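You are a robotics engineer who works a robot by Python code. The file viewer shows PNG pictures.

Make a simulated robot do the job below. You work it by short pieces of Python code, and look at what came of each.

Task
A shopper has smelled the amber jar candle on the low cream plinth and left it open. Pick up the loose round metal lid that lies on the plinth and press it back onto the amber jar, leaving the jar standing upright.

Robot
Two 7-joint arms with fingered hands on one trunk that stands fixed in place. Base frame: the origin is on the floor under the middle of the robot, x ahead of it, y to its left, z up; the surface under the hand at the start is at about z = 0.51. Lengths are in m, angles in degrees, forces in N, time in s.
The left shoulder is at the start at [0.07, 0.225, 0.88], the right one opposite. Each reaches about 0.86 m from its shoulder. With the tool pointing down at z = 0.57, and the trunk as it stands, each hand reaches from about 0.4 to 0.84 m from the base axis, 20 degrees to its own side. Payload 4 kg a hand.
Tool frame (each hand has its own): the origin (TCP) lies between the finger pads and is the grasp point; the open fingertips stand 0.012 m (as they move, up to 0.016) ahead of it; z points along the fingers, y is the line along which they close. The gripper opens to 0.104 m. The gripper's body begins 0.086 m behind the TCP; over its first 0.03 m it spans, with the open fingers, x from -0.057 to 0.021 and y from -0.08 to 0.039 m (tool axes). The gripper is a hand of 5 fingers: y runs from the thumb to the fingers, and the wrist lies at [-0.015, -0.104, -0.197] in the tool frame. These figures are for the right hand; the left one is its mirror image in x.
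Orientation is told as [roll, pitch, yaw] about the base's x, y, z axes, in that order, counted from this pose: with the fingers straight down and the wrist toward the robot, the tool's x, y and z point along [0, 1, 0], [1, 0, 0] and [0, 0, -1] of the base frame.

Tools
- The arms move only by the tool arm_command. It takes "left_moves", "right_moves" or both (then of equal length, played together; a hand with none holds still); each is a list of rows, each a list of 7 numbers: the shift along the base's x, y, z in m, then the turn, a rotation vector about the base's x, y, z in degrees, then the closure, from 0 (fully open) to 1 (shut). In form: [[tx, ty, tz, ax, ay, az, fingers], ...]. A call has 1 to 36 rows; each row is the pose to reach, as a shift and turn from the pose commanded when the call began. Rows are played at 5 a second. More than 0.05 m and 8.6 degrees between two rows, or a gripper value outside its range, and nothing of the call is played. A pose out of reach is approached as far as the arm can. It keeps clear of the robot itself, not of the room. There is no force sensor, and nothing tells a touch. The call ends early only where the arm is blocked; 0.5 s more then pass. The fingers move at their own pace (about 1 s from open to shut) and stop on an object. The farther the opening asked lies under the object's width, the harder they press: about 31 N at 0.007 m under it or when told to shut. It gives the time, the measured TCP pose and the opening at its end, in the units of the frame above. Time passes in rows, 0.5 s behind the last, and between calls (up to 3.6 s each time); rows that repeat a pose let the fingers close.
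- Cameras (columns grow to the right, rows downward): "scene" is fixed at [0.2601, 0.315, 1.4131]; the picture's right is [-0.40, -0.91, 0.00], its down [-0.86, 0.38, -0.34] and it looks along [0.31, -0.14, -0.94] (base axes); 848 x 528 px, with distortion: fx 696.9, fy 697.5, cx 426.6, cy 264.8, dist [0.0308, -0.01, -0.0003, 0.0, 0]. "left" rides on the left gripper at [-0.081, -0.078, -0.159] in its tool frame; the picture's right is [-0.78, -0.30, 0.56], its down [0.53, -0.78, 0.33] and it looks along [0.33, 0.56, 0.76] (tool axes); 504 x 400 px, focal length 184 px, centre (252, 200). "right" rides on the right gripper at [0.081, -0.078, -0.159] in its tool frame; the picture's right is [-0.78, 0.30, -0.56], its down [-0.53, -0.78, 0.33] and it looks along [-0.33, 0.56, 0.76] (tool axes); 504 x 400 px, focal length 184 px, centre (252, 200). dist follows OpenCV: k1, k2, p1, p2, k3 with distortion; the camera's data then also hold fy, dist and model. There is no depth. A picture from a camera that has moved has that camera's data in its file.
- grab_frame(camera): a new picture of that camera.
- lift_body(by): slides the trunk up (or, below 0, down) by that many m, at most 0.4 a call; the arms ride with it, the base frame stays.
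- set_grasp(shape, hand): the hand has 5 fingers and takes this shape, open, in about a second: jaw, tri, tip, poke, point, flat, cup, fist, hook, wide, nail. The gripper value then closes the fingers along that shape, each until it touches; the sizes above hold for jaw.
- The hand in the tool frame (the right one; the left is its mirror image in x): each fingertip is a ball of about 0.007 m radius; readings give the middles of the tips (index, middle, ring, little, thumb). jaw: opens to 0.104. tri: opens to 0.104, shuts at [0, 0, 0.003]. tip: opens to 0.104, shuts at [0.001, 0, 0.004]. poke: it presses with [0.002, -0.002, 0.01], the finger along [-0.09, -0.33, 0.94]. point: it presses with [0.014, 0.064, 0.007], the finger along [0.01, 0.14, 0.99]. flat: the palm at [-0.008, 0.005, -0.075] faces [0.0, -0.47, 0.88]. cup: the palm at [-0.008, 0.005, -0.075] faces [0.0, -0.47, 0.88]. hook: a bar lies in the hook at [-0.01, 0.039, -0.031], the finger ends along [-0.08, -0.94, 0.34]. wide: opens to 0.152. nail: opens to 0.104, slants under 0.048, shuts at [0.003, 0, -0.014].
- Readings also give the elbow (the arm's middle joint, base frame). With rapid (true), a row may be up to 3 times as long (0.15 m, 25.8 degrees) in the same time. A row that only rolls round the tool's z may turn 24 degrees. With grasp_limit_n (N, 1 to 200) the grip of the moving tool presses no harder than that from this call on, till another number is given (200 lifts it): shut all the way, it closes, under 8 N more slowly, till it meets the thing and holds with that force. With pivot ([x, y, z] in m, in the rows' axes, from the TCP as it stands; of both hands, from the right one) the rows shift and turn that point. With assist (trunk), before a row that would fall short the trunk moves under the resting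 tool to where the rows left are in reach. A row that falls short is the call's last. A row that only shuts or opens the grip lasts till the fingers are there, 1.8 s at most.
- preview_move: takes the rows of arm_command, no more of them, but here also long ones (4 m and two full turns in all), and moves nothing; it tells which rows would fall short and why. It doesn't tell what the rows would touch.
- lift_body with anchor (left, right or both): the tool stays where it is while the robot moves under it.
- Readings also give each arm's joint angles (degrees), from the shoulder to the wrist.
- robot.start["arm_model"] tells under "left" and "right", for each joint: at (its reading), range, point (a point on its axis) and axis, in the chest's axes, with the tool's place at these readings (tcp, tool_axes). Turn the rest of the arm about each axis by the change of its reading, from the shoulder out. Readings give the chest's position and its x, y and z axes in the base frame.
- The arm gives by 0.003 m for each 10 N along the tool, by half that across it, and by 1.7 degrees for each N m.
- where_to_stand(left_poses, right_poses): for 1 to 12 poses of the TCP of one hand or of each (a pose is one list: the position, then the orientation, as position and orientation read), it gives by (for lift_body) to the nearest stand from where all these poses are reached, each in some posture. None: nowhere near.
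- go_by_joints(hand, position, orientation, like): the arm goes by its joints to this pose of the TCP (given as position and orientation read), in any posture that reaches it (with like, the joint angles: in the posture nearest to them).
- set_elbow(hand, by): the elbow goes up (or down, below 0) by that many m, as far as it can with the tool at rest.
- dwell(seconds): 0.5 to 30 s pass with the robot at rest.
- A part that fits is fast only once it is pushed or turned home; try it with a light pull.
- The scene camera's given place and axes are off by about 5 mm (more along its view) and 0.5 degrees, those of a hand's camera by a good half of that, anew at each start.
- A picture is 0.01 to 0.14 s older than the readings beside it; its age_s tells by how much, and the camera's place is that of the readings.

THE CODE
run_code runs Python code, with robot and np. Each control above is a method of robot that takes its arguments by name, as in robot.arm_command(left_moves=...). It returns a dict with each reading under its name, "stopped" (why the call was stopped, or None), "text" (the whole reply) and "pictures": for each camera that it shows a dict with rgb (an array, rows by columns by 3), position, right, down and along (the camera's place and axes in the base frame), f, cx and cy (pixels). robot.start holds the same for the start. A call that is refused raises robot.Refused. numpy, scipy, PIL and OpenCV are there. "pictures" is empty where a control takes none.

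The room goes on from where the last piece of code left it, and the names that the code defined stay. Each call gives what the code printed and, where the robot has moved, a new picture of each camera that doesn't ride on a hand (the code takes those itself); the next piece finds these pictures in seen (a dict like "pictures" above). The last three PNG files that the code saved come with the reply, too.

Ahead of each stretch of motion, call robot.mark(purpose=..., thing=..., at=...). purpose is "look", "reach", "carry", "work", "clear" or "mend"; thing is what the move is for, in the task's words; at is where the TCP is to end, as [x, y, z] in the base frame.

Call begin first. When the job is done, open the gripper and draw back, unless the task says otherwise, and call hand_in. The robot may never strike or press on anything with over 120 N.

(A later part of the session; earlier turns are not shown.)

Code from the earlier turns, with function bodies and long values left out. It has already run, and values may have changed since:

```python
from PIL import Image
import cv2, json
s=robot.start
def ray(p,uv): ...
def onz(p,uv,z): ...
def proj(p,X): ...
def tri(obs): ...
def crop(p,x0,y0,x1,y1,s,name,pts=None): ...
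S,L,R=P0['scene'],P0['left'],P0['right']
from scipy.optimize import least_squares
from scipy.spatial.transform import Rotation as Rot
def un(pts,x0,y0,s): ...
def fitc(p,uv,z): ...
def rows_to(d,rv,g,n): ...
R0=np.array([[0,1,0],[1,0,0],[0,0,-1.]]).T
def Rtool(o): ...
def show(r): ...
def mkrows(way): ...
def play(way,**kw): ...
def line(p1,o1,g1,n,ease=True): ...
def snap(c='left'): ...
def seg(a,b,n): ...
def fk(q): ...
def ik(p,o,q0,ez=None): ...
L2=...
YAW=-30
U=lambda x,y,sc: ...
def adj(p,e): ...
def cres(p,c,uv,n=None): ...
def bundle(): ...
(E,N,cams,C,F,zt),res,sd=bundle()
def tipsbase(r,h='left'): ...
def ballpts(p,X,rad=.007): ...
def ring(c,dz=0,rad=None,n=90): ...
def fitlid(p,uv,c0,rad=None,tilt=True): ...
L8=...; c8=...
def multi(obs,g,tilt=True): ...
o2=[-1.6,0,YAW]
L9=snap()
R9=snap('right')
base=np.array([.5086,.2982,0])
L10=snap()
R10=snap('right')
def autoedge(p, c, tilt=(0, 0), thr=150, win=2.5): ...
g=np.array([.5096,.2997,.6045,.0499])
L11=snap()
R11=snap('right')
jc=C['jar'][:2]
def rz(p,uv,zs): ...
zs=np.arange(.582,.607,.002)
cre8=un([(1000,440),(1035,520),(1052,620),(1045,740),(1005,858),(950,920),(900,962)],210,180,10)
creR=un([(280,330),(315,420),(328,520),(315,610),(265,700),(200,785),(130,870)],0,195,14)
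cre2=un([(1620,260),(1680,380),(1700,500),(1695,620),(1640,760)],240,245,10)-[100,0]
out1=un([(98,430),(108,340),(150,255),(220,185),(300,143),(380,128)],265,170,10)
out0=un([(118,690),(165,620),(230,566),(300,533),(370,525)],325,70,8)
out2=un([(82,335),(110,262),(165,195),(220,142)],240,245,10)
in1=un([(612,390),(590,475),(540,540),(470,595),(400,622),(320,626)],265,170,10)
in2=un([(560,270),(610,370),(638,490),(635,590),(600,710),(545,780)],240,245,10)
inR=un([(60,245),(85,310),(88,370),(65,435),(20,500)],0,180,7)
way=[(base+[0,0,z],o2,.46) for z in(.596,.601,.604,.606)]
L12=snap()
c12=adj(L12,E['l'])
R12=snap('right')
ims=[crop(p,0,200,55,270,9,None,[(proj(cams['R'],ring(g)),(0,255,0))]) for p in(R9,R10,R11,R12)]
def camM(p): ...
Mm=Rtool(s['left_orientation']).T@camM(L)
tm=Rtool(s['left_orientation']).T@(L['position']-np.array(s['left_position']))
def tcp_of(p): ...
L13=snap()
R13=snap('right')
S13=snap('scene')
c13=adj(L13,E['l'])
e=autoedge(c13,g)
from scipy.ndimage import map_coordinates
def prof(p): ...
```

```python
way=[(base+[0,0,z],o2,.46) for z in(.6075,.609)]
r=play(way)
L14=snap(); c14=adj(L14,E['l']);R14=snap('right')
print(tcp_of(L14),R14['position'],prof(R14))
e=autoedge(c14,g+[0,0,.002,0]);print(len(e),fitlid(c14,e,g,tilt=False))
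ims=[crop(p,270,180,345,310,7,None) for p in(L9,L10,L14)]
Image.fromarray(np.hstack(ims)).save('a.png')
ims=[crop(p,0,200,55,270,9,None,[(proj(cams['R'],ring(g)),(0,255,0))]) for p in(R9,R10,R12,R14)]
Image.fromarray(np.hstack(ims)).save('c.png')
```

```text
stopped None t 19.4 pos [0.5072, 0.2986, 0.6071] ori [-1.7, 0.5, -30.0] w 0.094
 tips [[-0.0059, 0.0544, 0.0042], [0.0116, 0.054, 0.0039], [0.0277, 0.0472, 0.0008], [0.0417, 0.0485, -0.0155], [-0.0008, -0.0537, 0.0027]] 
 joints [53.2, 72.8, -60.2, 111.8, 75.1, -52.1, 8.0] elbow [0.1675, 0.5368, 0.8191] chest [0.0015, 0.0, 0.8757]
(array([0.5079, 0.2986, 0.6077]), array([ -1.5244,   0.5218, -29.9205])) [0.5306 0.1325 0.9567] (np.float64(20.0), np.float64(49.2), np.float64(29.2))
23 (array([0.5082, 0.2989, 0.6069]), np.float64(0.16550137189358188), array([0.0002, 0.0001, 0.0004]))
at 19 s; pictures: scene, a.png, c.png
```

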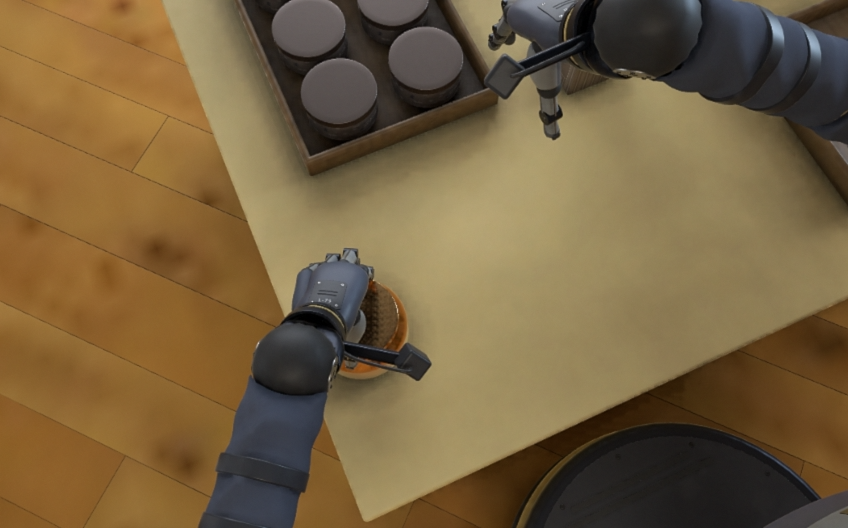

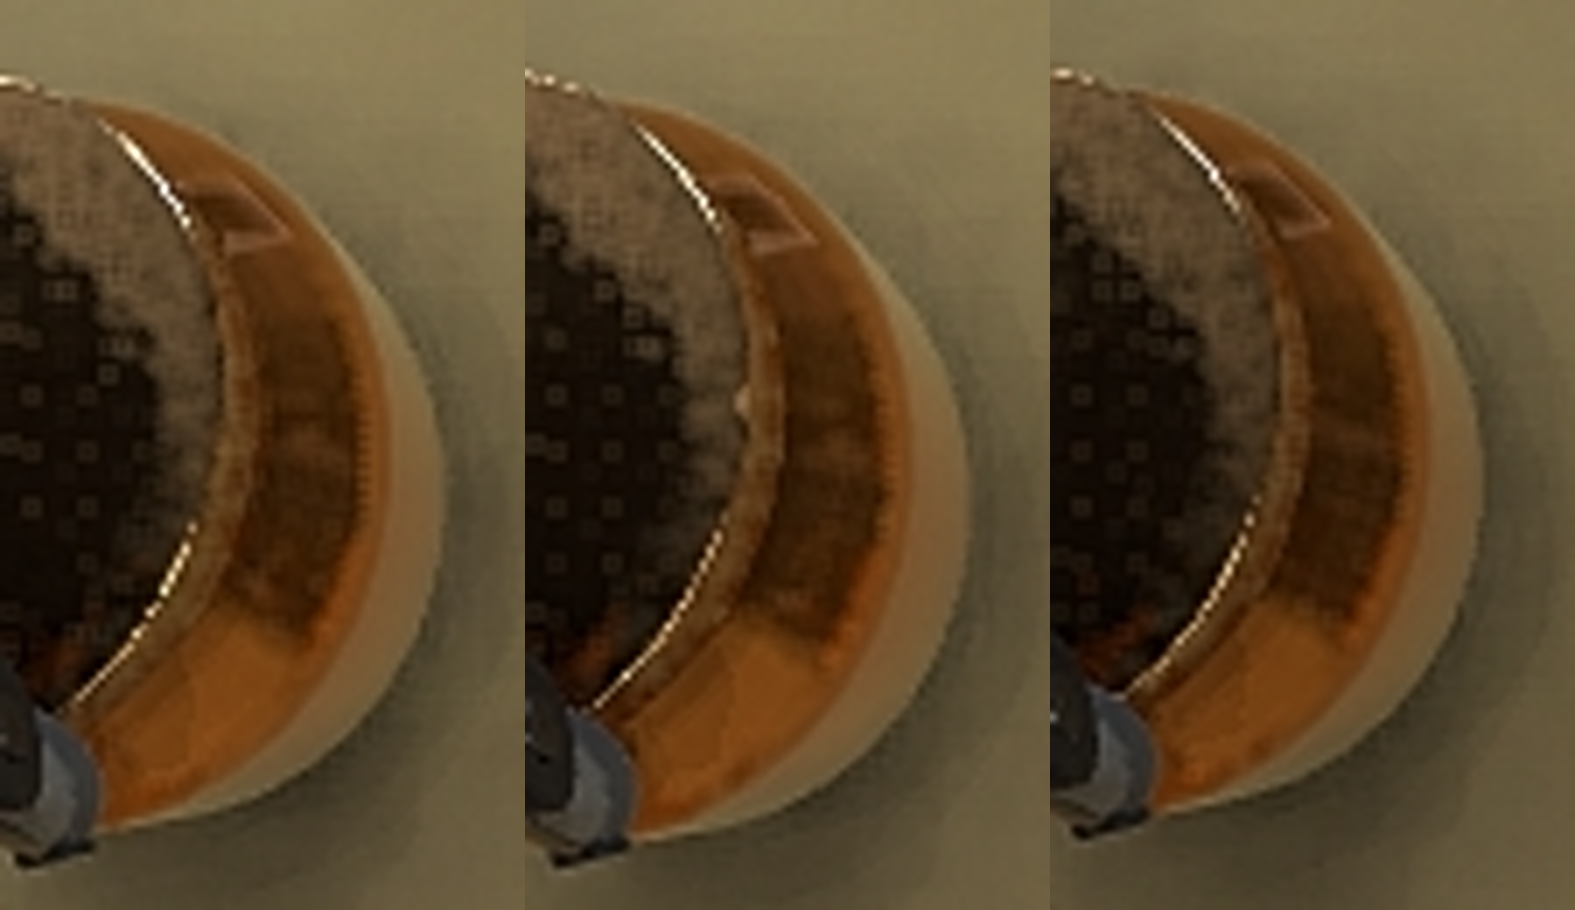

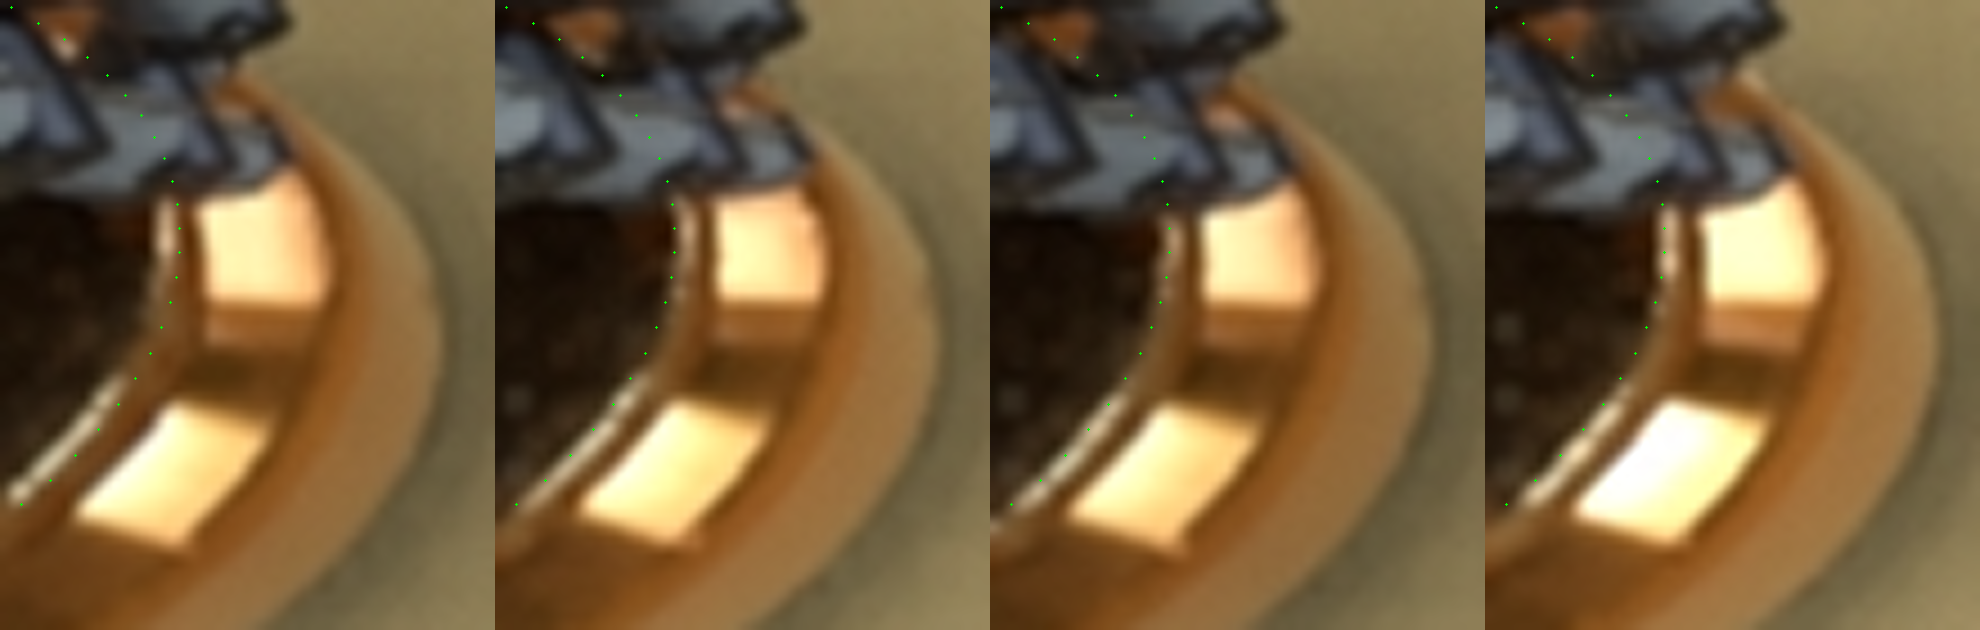

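```python
from scipy.interpolate import PchipInterpolator
S14=snap('scene')
def silh(p,pts,win=3.5):
    # refine outline points: strongest fall of redness/brightness along the normal
    rgb=p['rgb'].astype(float);im=(rgb[...,0]-rgb[...,1])/(rgb[...,0]+rgb[...,1]+1)
    im=cv2.GaussianBlur(im,(0,0),.6)
    t=np.gradient(pts,axis=0);t/=np.linalg.norm(t,axis=1,keepdims=True);nn=np.c_[t[:,1],-t[:,0]]
    ss=np.linspace(-win,win,71);out=[]
    for q,n_,t_ in zip(pts,nn,t):
        v=np.mean([map_coordinates(im,[q[1]+ss*n_[1]+k*t_[1],q[0]+ss*n_[0]+k*t_[0]],order=3) for k in(-1,0,1)],0)
        d=np.abs(np.gradient(v));i=d.argmax()
        out.append(q+ss[i]*n_)
    return np.array(out)
def dens(P,n):
    P=np.array(P,float);d=np.r_[0,np.cumsum(np.linalg.norm(np.diff(P,axis=0),axis=1))]
    return PchipInterpolator(d,P)(np.linspace(0,d[-1],n))
gL=dens(un([(560,268),(640,303),(720,375),(790,480),(826,590),(815,690),(760,790),(680,850),(590,885)],195,150,6),30)
gR=dens(un([(400,215),(480,300),(560,400),(593,510),(570,640),(500,750),(400,850),(300,930)],0,195,12),20)
gS=dens(un([(620,350),(690,450),(735,570),(748,680)],325,255,9),10)
gS2=dens(un([(600,1035),(480,1100),(330,1127),(200,1110),(140,1085)],325,255,9),12)
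sL={k:silh(p,gL) for k,p in(('9',L9),('10',L10),('11',L11),('12',L13),('14',L14))}
sR={k:silh(p,gR) for k,p in(('0',R),('9',R9),('10',R10),('11',R11),('12',R13),('14',R14))}
sS={k:np.vstack([silh(p,gS),silh(p,gS2)]) for k,p in(('0',S),('12',S13),('14',S14))}
for k in sS: print('S',k,np.round(np.mean(sS[k][:10]-sS['0'][:10],0),2),np.round(np.mean(sS[k][10:]-sS['0'][10:],0),2))
Image.fromarray(np.hstack([crop(p,270,180,345,310,7,None,[(sL[k],(0,255,0))]) for k,p in(('9',L9),('12',L13),('14',L14))])).save('a.png')
Image.fromarray(np.hstack([crop(p,325,275,425,390,6,None,[(sS['0'],(0,255,0))]) for k,p in(('0',S),('12',S13),('14',S14))])).save('b.png')
Image.fromarray(np.hstack([crop(p,0,195,60,275,9,None,[(sR[k],(0,255,0))]) for k,p in(('0',R),('12',R13),('14',R14))])).save('c.png')
```

```text
S 0 [0. 0.] [0. 0.]
S 12 [0.02 0.03] [0.2  0.07]
S 14 [ 0.23 -0.  ] [-0.04 -1.2 ]
at 19 s; pictures: a.png, b.png, c.png
```

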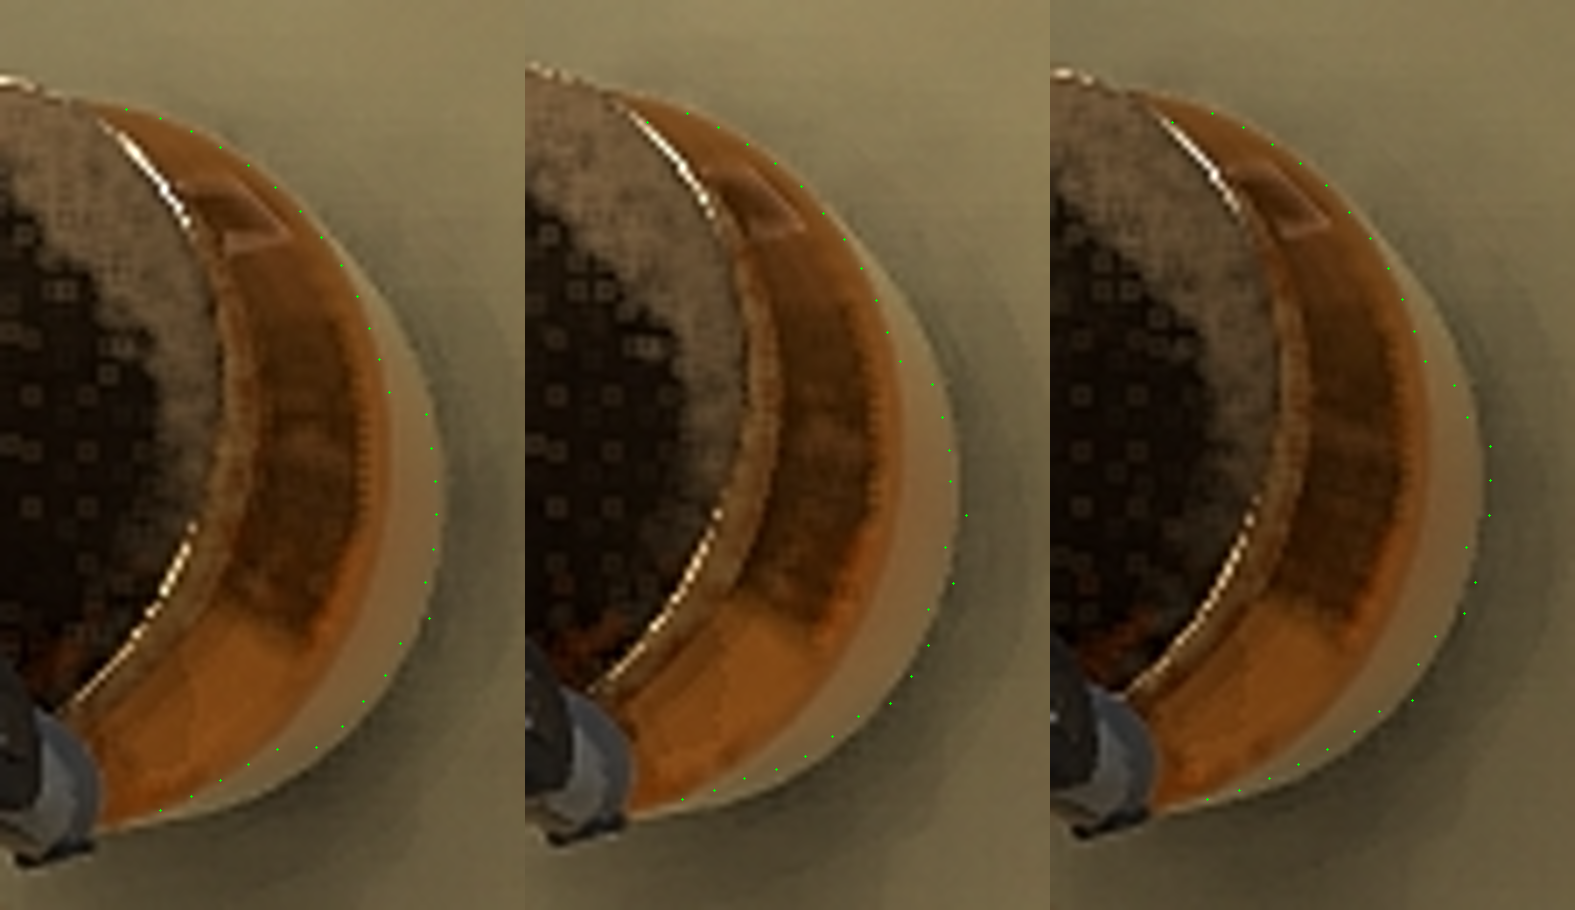

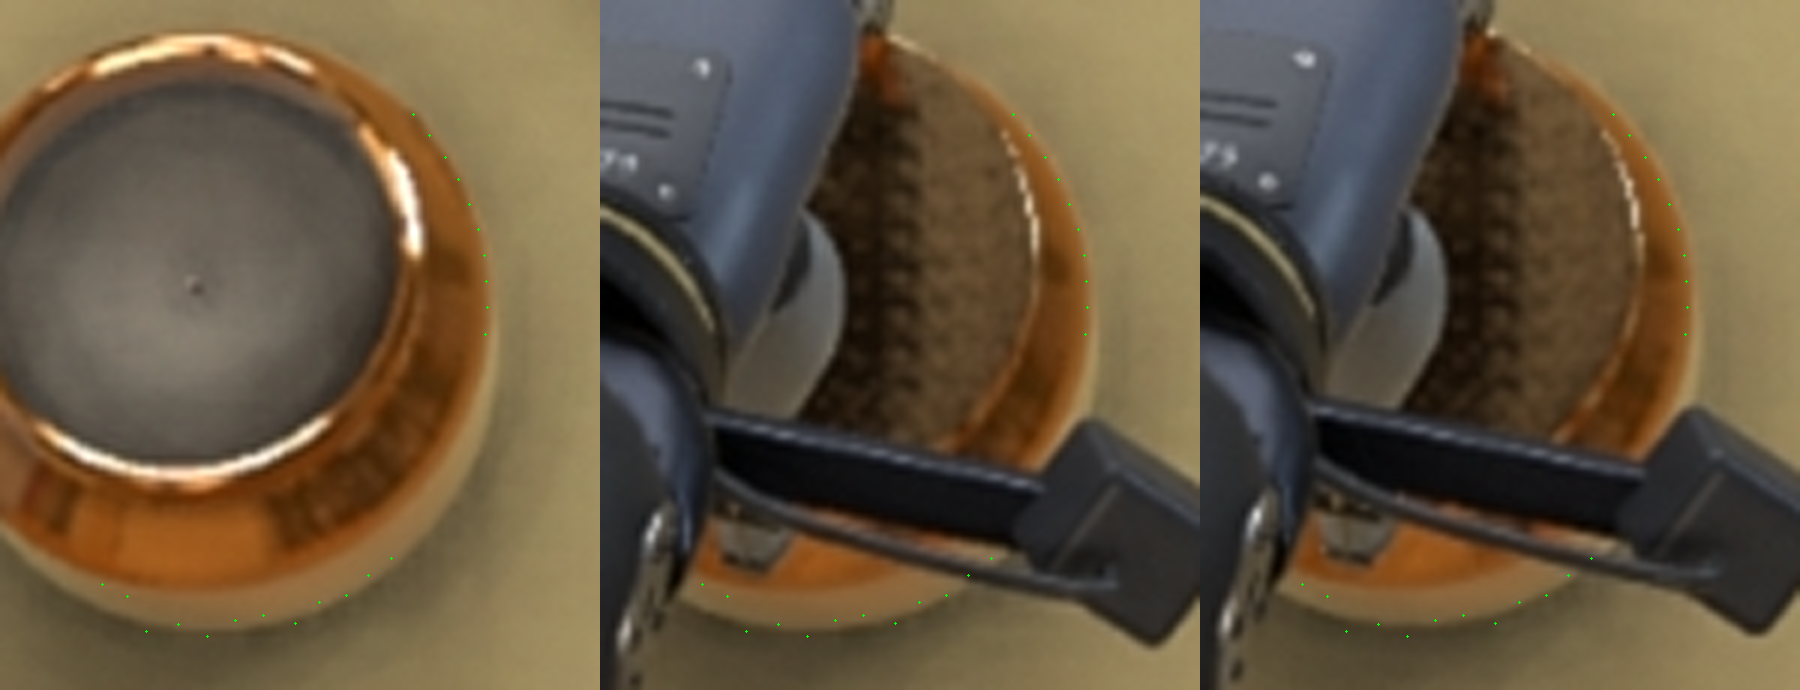

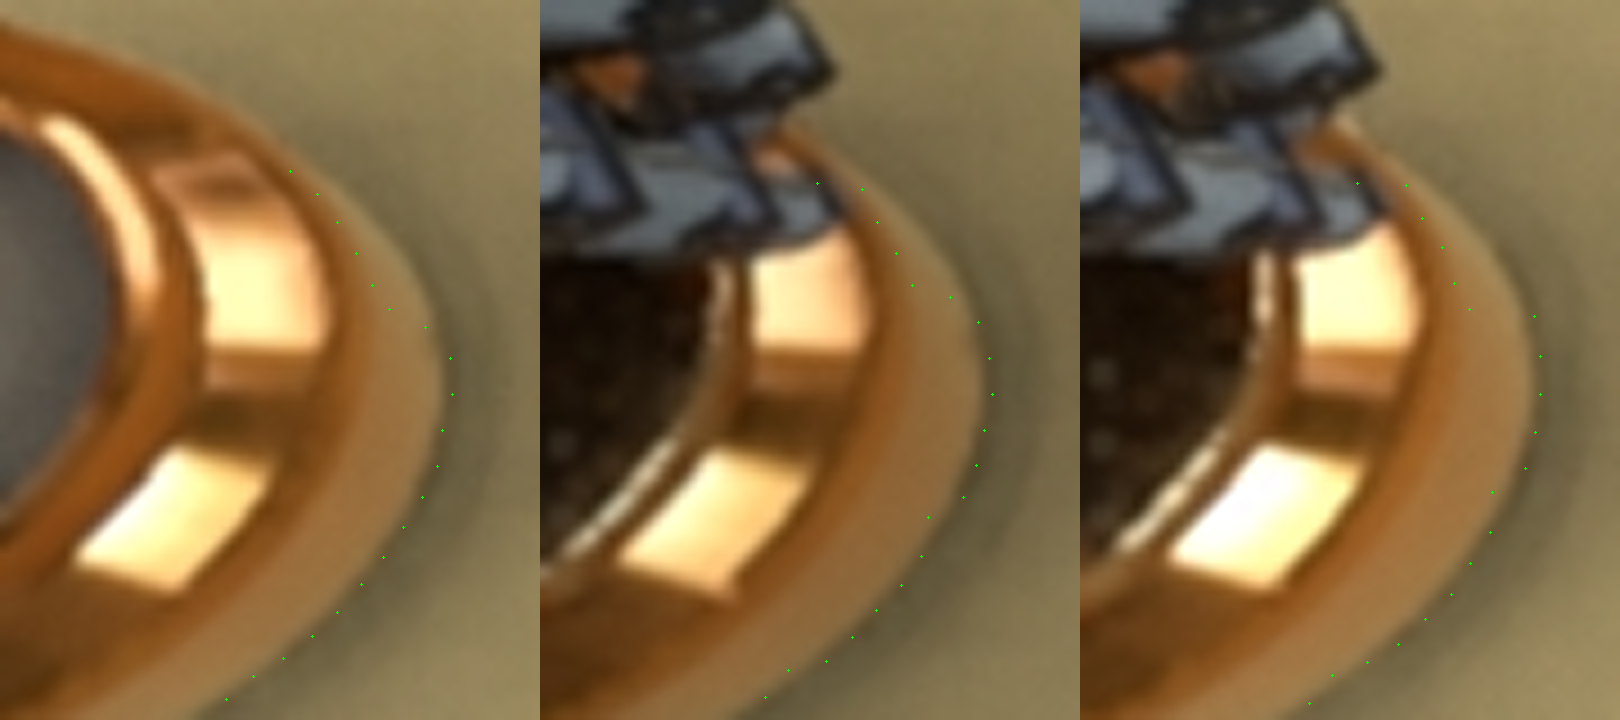

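```python
# jar outline as two circles (belly, foot), fitted in the pictures taken before it was touched
belly=[(cams['L2'],un([(320,105),(400,70),(480,60),(560,72),(640,105)],240,245,11)),(cams['L2'],un([(440,1010),(520,1035),(600,1038)],240,245,11)),
 (cams['L1'],un([(520,145),(600,168),(680,230)],265,170,10)),(cams['L1'],un([(160,635),(220,705),(290,755)],265,170,10)),
 (cams['L0'],un([(90,770),(90,820),(115,880),(580,620),(612,690)],325,70,8)),(cams['S'],un([(155,740),(170,660),(165,820),(540,545),(600,620),(632,710)],280,180,5))]
foot=[(cams['L2'],un([(900,270),(980,420),(1015,570),(990,730),(920,840)],240,245,11)),(cams['L1'],un([(790,420),(808,500),(785,610),(720,710),(620,775),(500,802)],265,170,10)),
 (cams['L0'],un([(230,1005),(330,1024),(440,1000),(540,930)],325,70,8)),(cams['S'],un([(300,978),(400,1000),(500,975),(590,900)],280,180,5)),(cams['R'],un([(335,360),(345,410),(325,490),(260,570),(150,660)],0,180,7))]
def fc(obs,x0):
    r=least_squares(lambda x:np.concatenate([cres(p,[*jc,*x],uv) for p,uv in obs]),x0,x_scale=.001);print(r.x,np.std(r.fun));return np.array([*jc,*r.x])
cb=fc(belly,[.565,.062]);cf=fc(foot,[.53,.06])
cl=np.array([.5096,.2997,.6045,.0499])
def feats(p):
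    rgb=p['rgb'].astype(float)+3
    return [np.log(rgb.mean(2)),2*np.log(rgb[...,0]/rgb[...,1])]
def track(pa,ca,pb,cb_,c,ang,win=2.5,rng_=3):
    # normal shift (px) of an edge on circle c from picture a to b, against the projection of the unmoved circle
    Fa,Fb=feats(pa),feats(pb);out=[]
    ss=np.arange(-win,win+.01,.25);sh=np.arange(-rng_,rng_+.01,.05)
    for a in np.radians(ang):
        aa=a+np.radians(np.linspace(-3,3,7))
        P=np.c_[c[0]+c[3]*np.cos(aa),c[1]+c[3]*np.sin(aa),np.full(7,c[2])]
        Qa,Qb=proj(ca,P),proj(cb_,P);t=Qb[-1]-Qb[0];t/=np.linalg.norm(t);n_=np.array([t[1],-t[0]])
        def pr(F,Q,s_):
            X=Q[:,None,None,:]+(s_[None,:,None]+ss[None,None,:])[...,None]*n_
            v=np.stack([map_coordinates(f,[X[...,1],X[...,0]],order=1).mean(0) for f in F],1)
            return (v-v.mean(2,keepdims=True)).reshape(len(s_),-1)
        A=pr(Fa,Qa,np.zeros(1))[0];B=pr(Fb,Qb,sh)
        ncc=B@A/np.linalg.norm(B,axis=1)/np.linalg.norm(A);i=ncc.argmax()
        if ncc[i]>.93 and 0<i<len(sh)-1: out.append((cb_,P[3],n_,sh[i]))
    return out
def solve(obs,ctr,tilt=True):
    A=[];b=[]
    for cam,P,n_,d in obs:
        row=[]
        for k in range(5 if tilt else 3):
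            dP=np.eye(3)[k]*1e-3 if k<3 else np.cross(np.eye(3)[k-3],P-ctr)*np.radians(1)
            row.append((proj(cam,P+dP)[0]-proj(cam,P)[0])@n_)
        A.append(row);b.append(d)
    A=np.array(A);b=np.array(b);r=least_squares(lambda x:A@x-b,np.zeros(A.shape[1]),loss='soft_l1',f_scale=.2)
    sd=np.std(r.fun);return np.round(r.x,2),np.round(np.sqrt(np.diag(np.linalg.inv(A.T@A)))*sd,2),round(sd,2),len(b)
angs=np.arange(-180,180,20)
ims=[]
for p,cam,box,sc in((L14,c14,(195,160,345,320),5),(S14,cams['S'],(310,270,420,390),6),(R14,adj(R14,E['r']),(0,190,80,290),8)):
    im=crop(p,*box,sc,None,[(proj(cam,ring(c_,n=73)),col) for c_,col in((cb,(0,255,0)),(cf,(0,255,255)),(cl,(255,0,255)))])
    for a in angs:
        u,v=proj(cam,np.array([cb[0]+cb[3]*np.cos(np.radians(a)),cb[1]+cb[3]*np.sin(np.radians(a)),cb[2]]))[0]
        cv2.putText(im,str(a),(int((u-box[0])*sc),int((v-box[1])*sc)),0,.5,(255,255,255),1)
    ims.append(np.pad(im,((0,800-im.shape[0]),(0,0),(0,0))))
Image.fromarray(np.hstack(ims)).save('a.png')
```

```text
[0.5685 0.0598] 0.7106795844833383
[0.5224 0.06  ] 0.5652604240030389
at 19 s; pictures: none, as the robot has not moved
```

View /workdir/runs/start0/a.png

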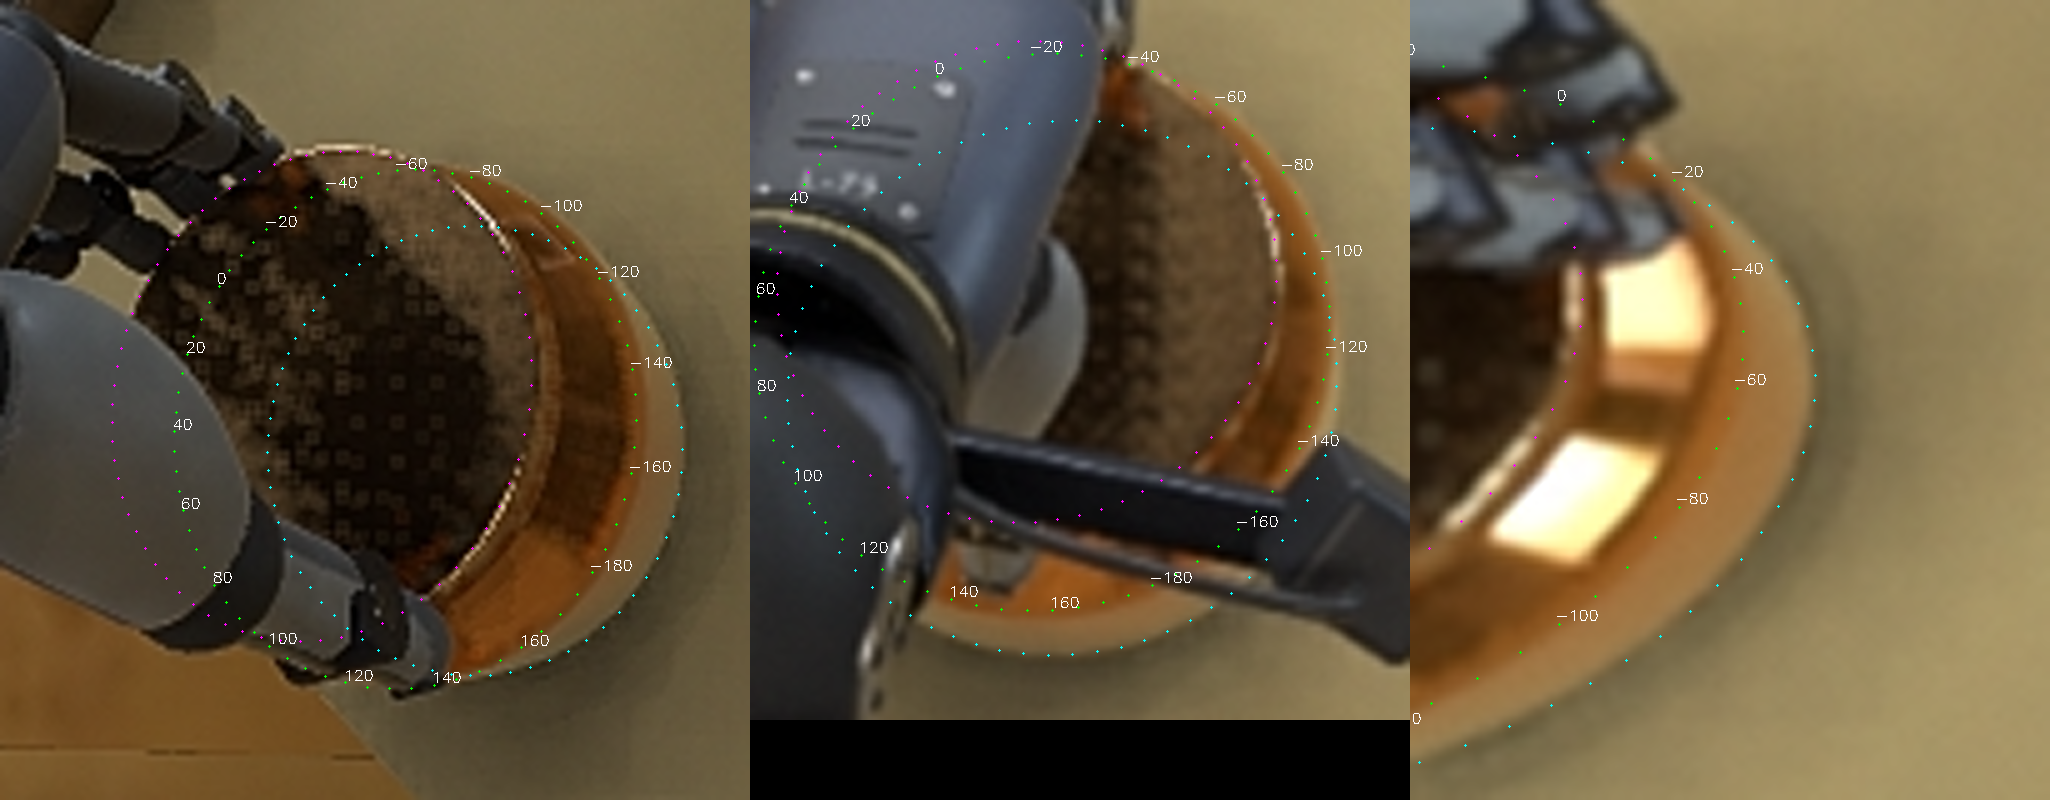

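```python
def gray(p):
    g_=cv2.cvtColor(p['rgb'],cv2.COLOR_RGB2GRAY).astype(np.float32);g_=g_/np.median(g_)*90
    return np.clip(g_,0,255).astype(np.uint8)
def refine(pa,ca,pb,cb_,hand):
    # correct the pose of b from static corners tracked out of a
    ga,gb=gray(pa),gray(pb)
    pts=cv2.goodFeaturesToTrack(ga,400,.01,5).reshape(-1,2)
    X=onz(ca,pts,.53);on=(X[:,0]>.69)&(X[:,0]<1.3)&(X[:,1]<.36)&(X[:,1]>-.45)&(ray(ca,pts)[:,2]<0)
    if hand=='l': on&=~((pts[:,0]<255)&(pts[:,1]>150))
    else: on&=~((pts[:,0]>245)&(pts[:,1]>155))
    pts=pts[on];X=X[on]
    if hand=='l':
        q=proj(ca,F['PC']);pts=np.vstack([pts,q]).astype(np.float32);X=np.vstack([X,F['PC']])
    q2,st,_=cv2.calcOpticalFlowPyrLK(ga,gb,pts.astype(np.float32),None,winSize=(11,11),maxLevel=1)
    k=st.ravel()==1
    def cam(e):
        c_=adj(cb_,e);c_['cx']=cb_['cx'];c_['cy']=cb_['cy'];return c_
    f=lambda e:np.r_[(proj(cam(e),X[k])-q2[k]).ravel()/.25,e[:3]/.0007,e[3:]/np.radians(.1)]
    r=least_squares(f,np.zeros(6),loss='soft_l1',x_scale=.001)
    return cam(r.x),r.x[:3]*1e3,k.sum(),np.median(np.abs(r.fun))*.25
cL0,cR0=adj(L13,E['l']),adj(R13,E['r'])
A=np.arange
for nm,pl_,pr_,ps_ in(('9',L9,R9,None),('10',L10,R10,None),('11',L11,R11,None),('14',L14,R14,S14)):
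    cl_,*i1=refine(L13,cL0,pl_,adj(pl_,E['l']),'l');cr_,*i2=refine(R13,cR0,pr_,adj(pr_,E['r']),'r')
    J=track(L13,cL0,pl_,cl_,cb,list(A(-110,-78,6))+[146,152])+track(L13,cL0,pl_,cl_,cf,A(-204,-115,6))+track(R13,cR0,pr_,cr_,cf,A(-125,-25,6))
    D=track(L13,cL0,pl_,cl_,cl,list(A(-195,-35,5))+[12,16,20],win=2)+track(R13,cR0,pr_,cr_,cl,A(-100,-45,6),win=2)
    if ps_ is not None:
        J+=track(S13,cams['S'],ps_,cams['S'],cb,A(-120,-60,6))+track(S13,cams['S'],ps_,cams['S'],cf,list(A(135,185,6))+[-130,-124,-118])
        D+=track(S13,cams['S'],ps_,cams['S'],cl,A(-150,-45,6),win=2)
    ctr=np.array([*jc,.6])
    print(nm,i1,i2);print('  jar',solve(J,ctr),'\n      ',solve(J,ctr,False));print('  lid',solve(D,ctr),'\n      ',solve(D,ctr,False))
```

```text
code33:28: RuntimeWarning: invalid value encountered in divide
  ncc=B@A/np.linalg.norm(B,axis=1)/np.linalg.norm(A);i=ncc.argmax()
9 [array([-0.7734, -0.2213, -0.1252]), np.int64(84), np.float64(0.10711123347008566)] [array([-0.8783, -0.4475,  0.3294]), np.int64(49), np.float64(0.053403939354865315)]
  jar (array([ 0.44,  0.15, -0.65,  0.05,  0.1 ]), array([0.25, 0.26, 0.37, 0.29, 0.22]), np.float64(0.2), 40) 
       (array([ 0.34,  0.19, -0.62]), array([0.06, 0.06, 0.28]), np.float64(0.2), 40)
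  lid (array([ 1.18,  1.3 ,  1.87,  0.05, -0.25]), array([0.36, 0.12, 0.7 , 0.69, 0.61]), np.float64(0.49), 38) 
       (array([1.08, 1.28, 1.93]), array([0.16, 0.11, 0.32]), np.float64(0.48), 38)
10 [array([0.9345, 0.0563, 0.2411]), np.int64(84), np.float64(0.10172419521062182)] [array([-1.1146, -0.2398, -0.786 ]), np.int64(49), np.float64(0.06532826412084347)]
  jar (array([ 0.05, -0.15, -0.61,  0.14,  0.01]), array([0.13, 0.14, 0.21, 0.16, 0.12]), np.float64(0.11), 40) 
       (array([ 0.02, -0.03, -0.49]), array([0.03, 0.03, 0.16]), np.float64(0.11), 40)
  lid (array([ 0.94, -0.11, -1.02, -0.18, -0.52]), array([0.14, 0.05, 0.26, 0.3 , 0.24]), np.float64(0.21), 38) 
       (array([ 0.68, -0.13, -0.67]), array([0.07, 0.05, 0.15]), np.float64(0.22), 38)
11 [array([-0.2448, -0.3259,  0.3229]), np.int64(84), np.float64(0.10878072357797919)] [array([-0.0462, -0.686 ,  0.2358]), np.int64(49), np.float64(0.08282224892917611)]
  jar (array([-0.11,  0.16, -0.15, -0.1 , -0.04]), array([0.12, 0.12, 0.18, 0.14, 0.1 ]), np.float64(0.1), 40) 
       (array([-0.06,  0.07, -0.24]), array([0.03, 0.03, 0.13]), np.float64(0.1), 40)
  lid (array([ 0.73,  0.04, -1.08, -0.26, -0.34]), array([0.34, 0.13, 0.64, 0.68, 0.53]), np.float64(0.5), 40) 
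       (array([ 0.53,  0.03, -0.75]), array([0.17, 0.11, 0.32]), np.float64(0.51), 40)
14 [array([-0.3694,  0.3147, -0.5367]), np.int64(84), np.float64(0.09784502891872648)] [array([-0.0187,  0.034 , -0.1329]), np.int64(49), np.float64(0.08708651981204696)]
  jar (array([ 0.17, -0.77,  0.76,  0.02, -0.37]), array([0.14, 0.1 , 0.17, 0.11, 0.12]), np.float64(0.12), 62) 
       (array([ 0.57, -0.75,  0.78]), array([0.04, 0.03, 0.16]), np.float64(0.13), 62)
  lid (array([-0.08, -0.69,  0.7 , -1.19, -0.87]), array([0.15, 0.05, 0.3 , 0.31, 0.27]), np.float64(0.25), 52) 
       (array([-0.57, -0.58,  1.65]), array([0.09, 0.06, 0.19]), np.float64(0.29), 52)
at 19 s; pictures: none, as the robot has not moved
```

```python
o3=[-1.0,-.2,YAW]
base=np.array([.5084,.2987,0])
robot.mark(purpose='work',thing='press the lid home on the amber jar',at=[.5084,.2987,.603])
way=[(base+[0,0,z],o3,.46) for z in(.605,.601,.596,.592,.590)]
r=play(way)
L15=snap();R15=snap('right');S15=snap('scene')
def compare(pl_,pr_,ps_):
    cl_,*i1=refine(L13,cL0,pl_,adj(pl_,E['l']),'l');cr_,*i2=refine(R13,cR0,pr_,adj(pr_,E['r']),'r')
    J=track(L13,cL0,pl_,cl_,cb,list(A(-110,-78,6))+[146,152])+track(L13,cL0,pl_,cl_,cf,A(-204,-115,6))+track(R13,cR0,pr_,cr_,cf,A(-125,-25,6))
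    D=track(L13,cL0,pl_,cl_,cl,list(A(-195,-35,5))+[12,16,20],win=2)+track(R13,cR0,pr_,cr_,cl,A(-100,-45,6),win=2)
    J+=track(S13,cams['S'],ps_,cams['S'],cb,A(-120,-60,6))+track(S13,cams['S'],ps_,cams['S'],cf,list(A(135,185,6))+[-130,-124,-118])
    D+=track(S13,cams['S'],ps_,cams['S'],cl,A(-150,-45,6),win=2)
    print('  jar',solve(J,ctr),'\n      ',solve(J,ctr,False));print('  lid',solve(D,ctr),'\n      ',solve(D,ctr,False))
compare(L15,R15,S15)
crop(L15,195,150,375,335,5,'a.png')
```

```text
stopped None t 20.8 pos [0.5085, 0.2976, 0.6041] ori [-0.6, -0.1, -30.0] w 0.093
 tips [[-0.0071, 0.0537, 0.0043], [0.0118, 0.0525, 0.0041], [0.028, 0.0478, -0.0001], [0.0417, 0.0485, -0.0155], [-0.0004, -0.056, 0.0022]] 
 joints [52.4, 72.4, -60.3, 111.5, 73.6, -51.0, 8.1] elbow [0.1697, 0.5356, 0.8163] chest [-0.0024, -0.0007, 0.8781]
  jar (array([ 1.42, -1.35, -0.19,  0.28,  0.32]), array([0.35, 0.27, 0.46, 0.3 , 0.31]), np.float64(0.33), 62) 
       (array([ 1.02, -1.1 ,  0.05]), array([0.09, 0.07, 0.38]), np.float64(0.33), 62)
  lid (array([ 0.74, -1.11,  0.02, -0.34,  0.14]), array([0.24, 0.09, 0.5 , 0.57, 0.43]), np.float64(0.45), 56) 
       (array([ 0.75, -1.08,  0.15]), array([0.14, 0.08, 0.28]), np.float64(0.46), 56)
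at 21 s; pictures: scene, a.png
```

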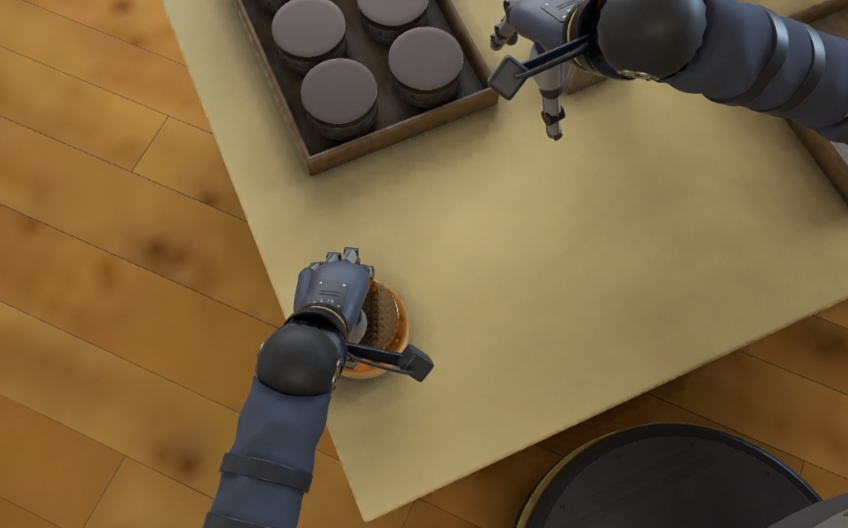

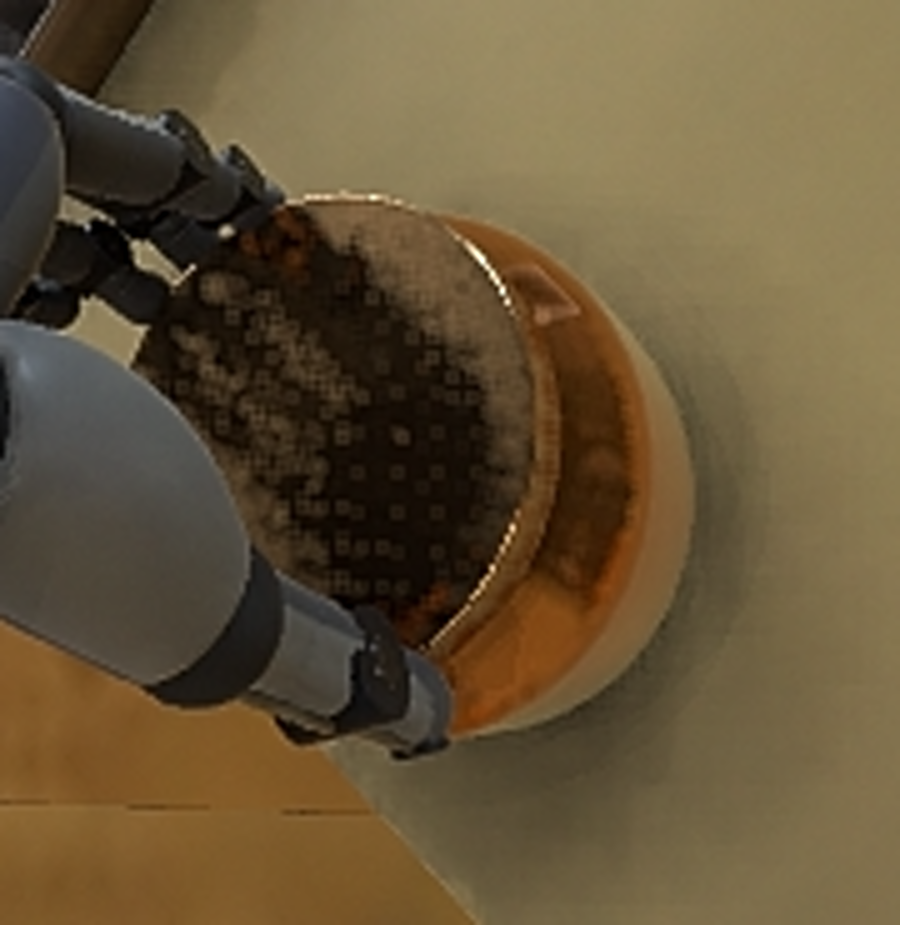

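```python
end=np.array([.49,.39,.73])
way=[(base+[0,0,.597],o3,.46),(base+[0,0,.603],o3,.46),(base+[0,0,.603],o3,.08),(base+[0,0,.615],o3,.08),(base+[0,0,.64],[0,0,YAW],.08),
     (np.array([.506,.312,.672]),[0,0,-28],.08),(np.array([.501,.339,.70]),[0,0,-24],.08),(np.array([.495,.369,.72]),[0,0,-19],.08),(end,[0,0,-16],.08)]
pv=robot.preview_move(left_moves=mkrows(way));print(pv['text'].split('\n')[0])
if 'every row' in pv['text']:
    robot.mark(purpose='clear',thing='amber jar with its lid on',at=end.tolist())
    r=play(way)
    L16=snap();R16=snap('right');S16=snap('scene');c16=adj(L16,E['l'])
    Image.fromarray(L16['rgb']).resize((1008,800),Image.LANCZOS).save('l.png')
    u,v=proj(c16,np.array([*jc,.58]))[0].astype(int);print(u,v)
    crop(L16,u-55,v-55,u+55,v+55,9,'a.png')
    crop(S16,295,265,425,395,8,'b.png')
```

```text
every row is in reach
stopped None t 23.9 pos [0.4902, 0.3887, 0.733] ori [-0.1, 0.1, -15.9] w 0.1416
 tips [[-0.0061, 0.0767, -0.0099], [0.0111, 0.0768, -0.0077], [0.0284, 0.0763, -0.012], [0.0441, 0.0731, -0.0332], [-0.0001, -0.0777, -0.01]] 
 joints [61.5, 84.9, -50.2, 112.7, 84.8, -65.2, 12.2] elbow [0.115, 0.5512, 0.8697] chest [0.0007, 0.0, 0.8779]
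334 205
at 24 s; pictures: scene, l.png, a.png, b.png
```

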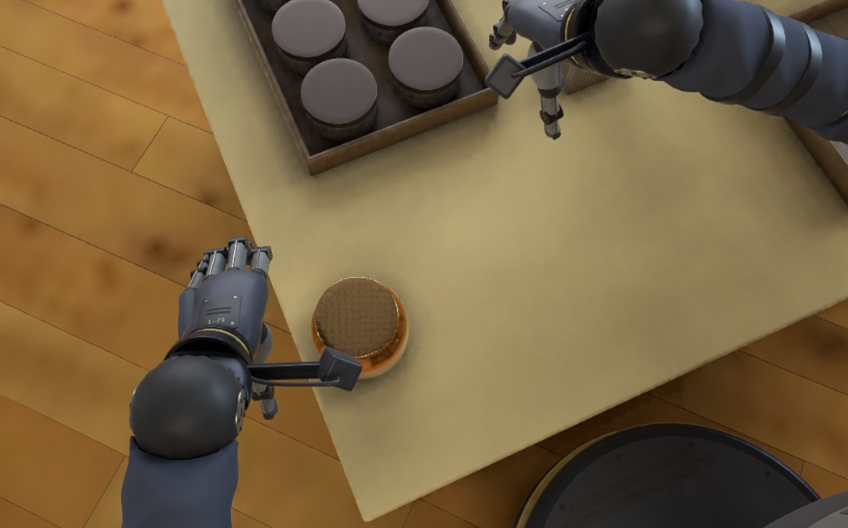

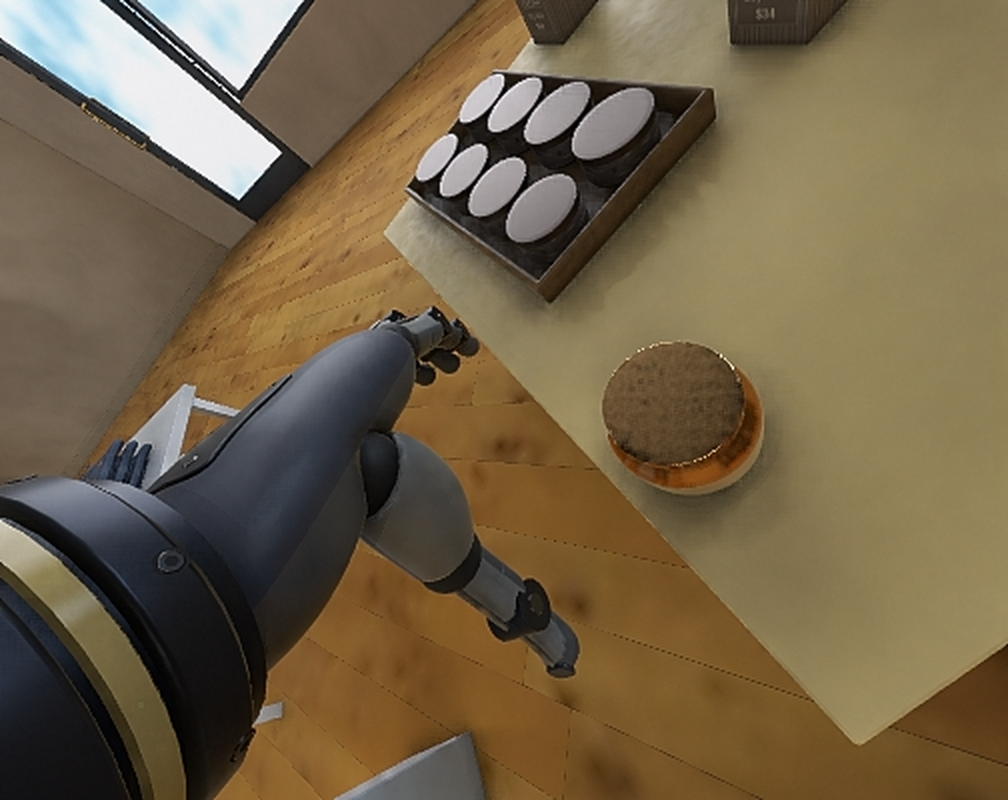

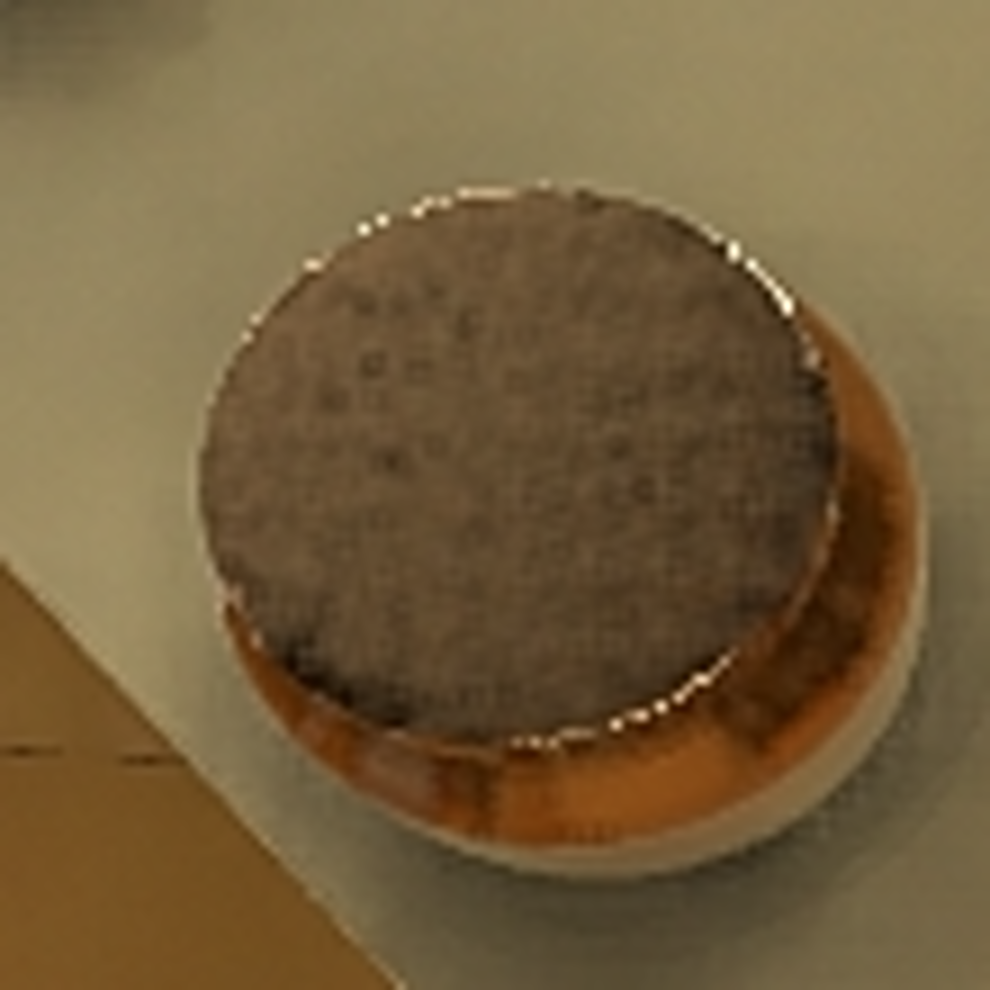

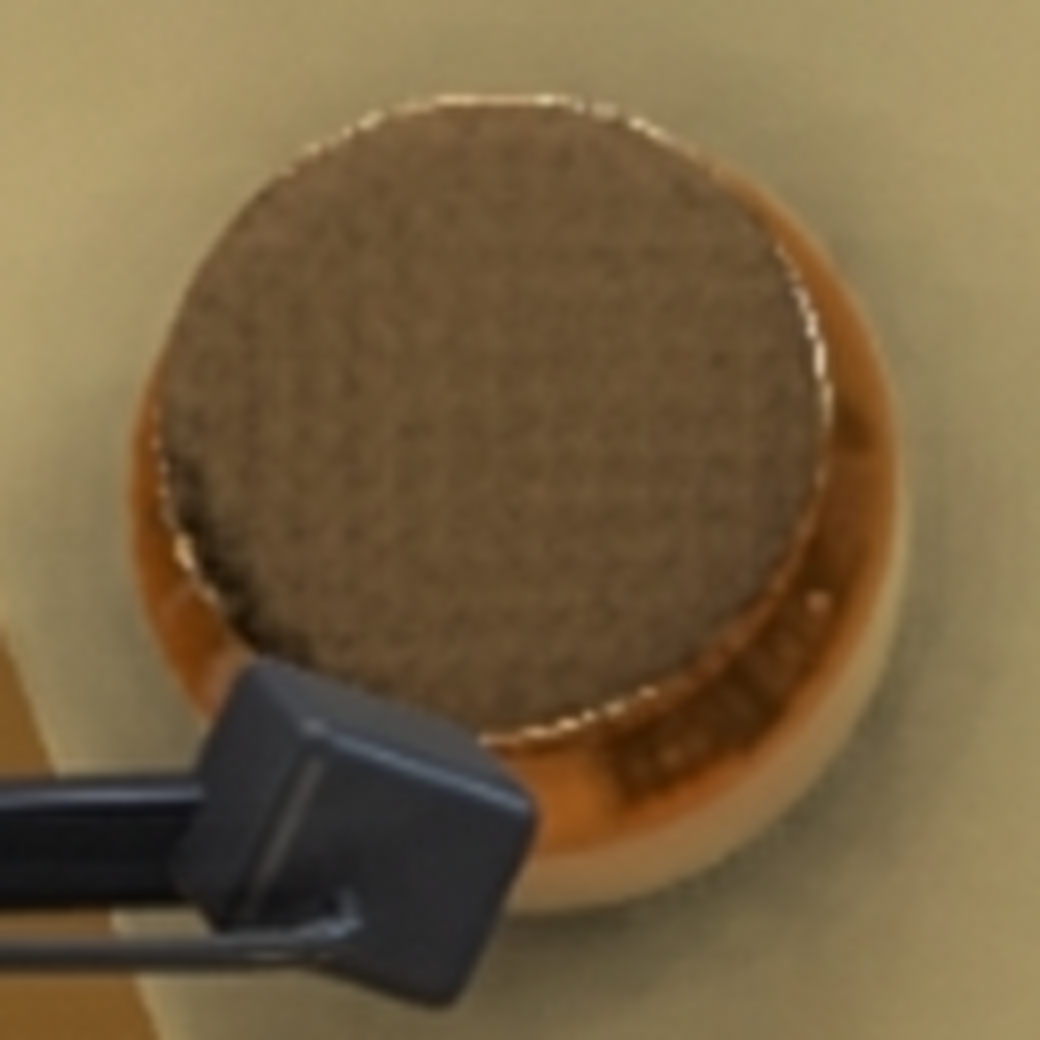

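```python
g2=np.array([.5103,.2988,.6042,.0499])
eL=autoedge(c16,g2,thr=135);eS=autoedge(dict(cams['S'],rgb=S16['rgb']),g2,thr=135)
print(len(eL),len(eS));print(multi([(c16,eL,1),(cams['S'],eS,1)],g2));print(fitlid(c16,eL,g2))
cS=cams['S']
J=track(S,cS,S16,cS,cb,list(A(-120,-70,6))+list(A(60,100,6)))+track(S,cS,S16,cS,cf,A(-185,-118,6))
print('jar shift (mm) from the start',solve(J,ctr,False))
```

```text
29 18
(array([ 0.5082,  0.2996,  0.6087, -0.0364, -0.0017]), np.float64(0.2244423353823225), array([0.0002, 0.0001, 0.0006, 0.0053, 0.0116]))
(array([ 0.5082,  0.2993,  0.6085, -0.0373,  0.0081]), np.float64(0.19507198249365792), array([0.0007, 0.0008, 0.0025, 0.0236, 0.0159]))
jar shift (mm) from the start (array([ 1.22, -0.96, -1.19]), array([0.14, 0.05, 0.55]), np.float64(0.14), 28)
at 24 s; pictures: none, as the robot has not moved
```

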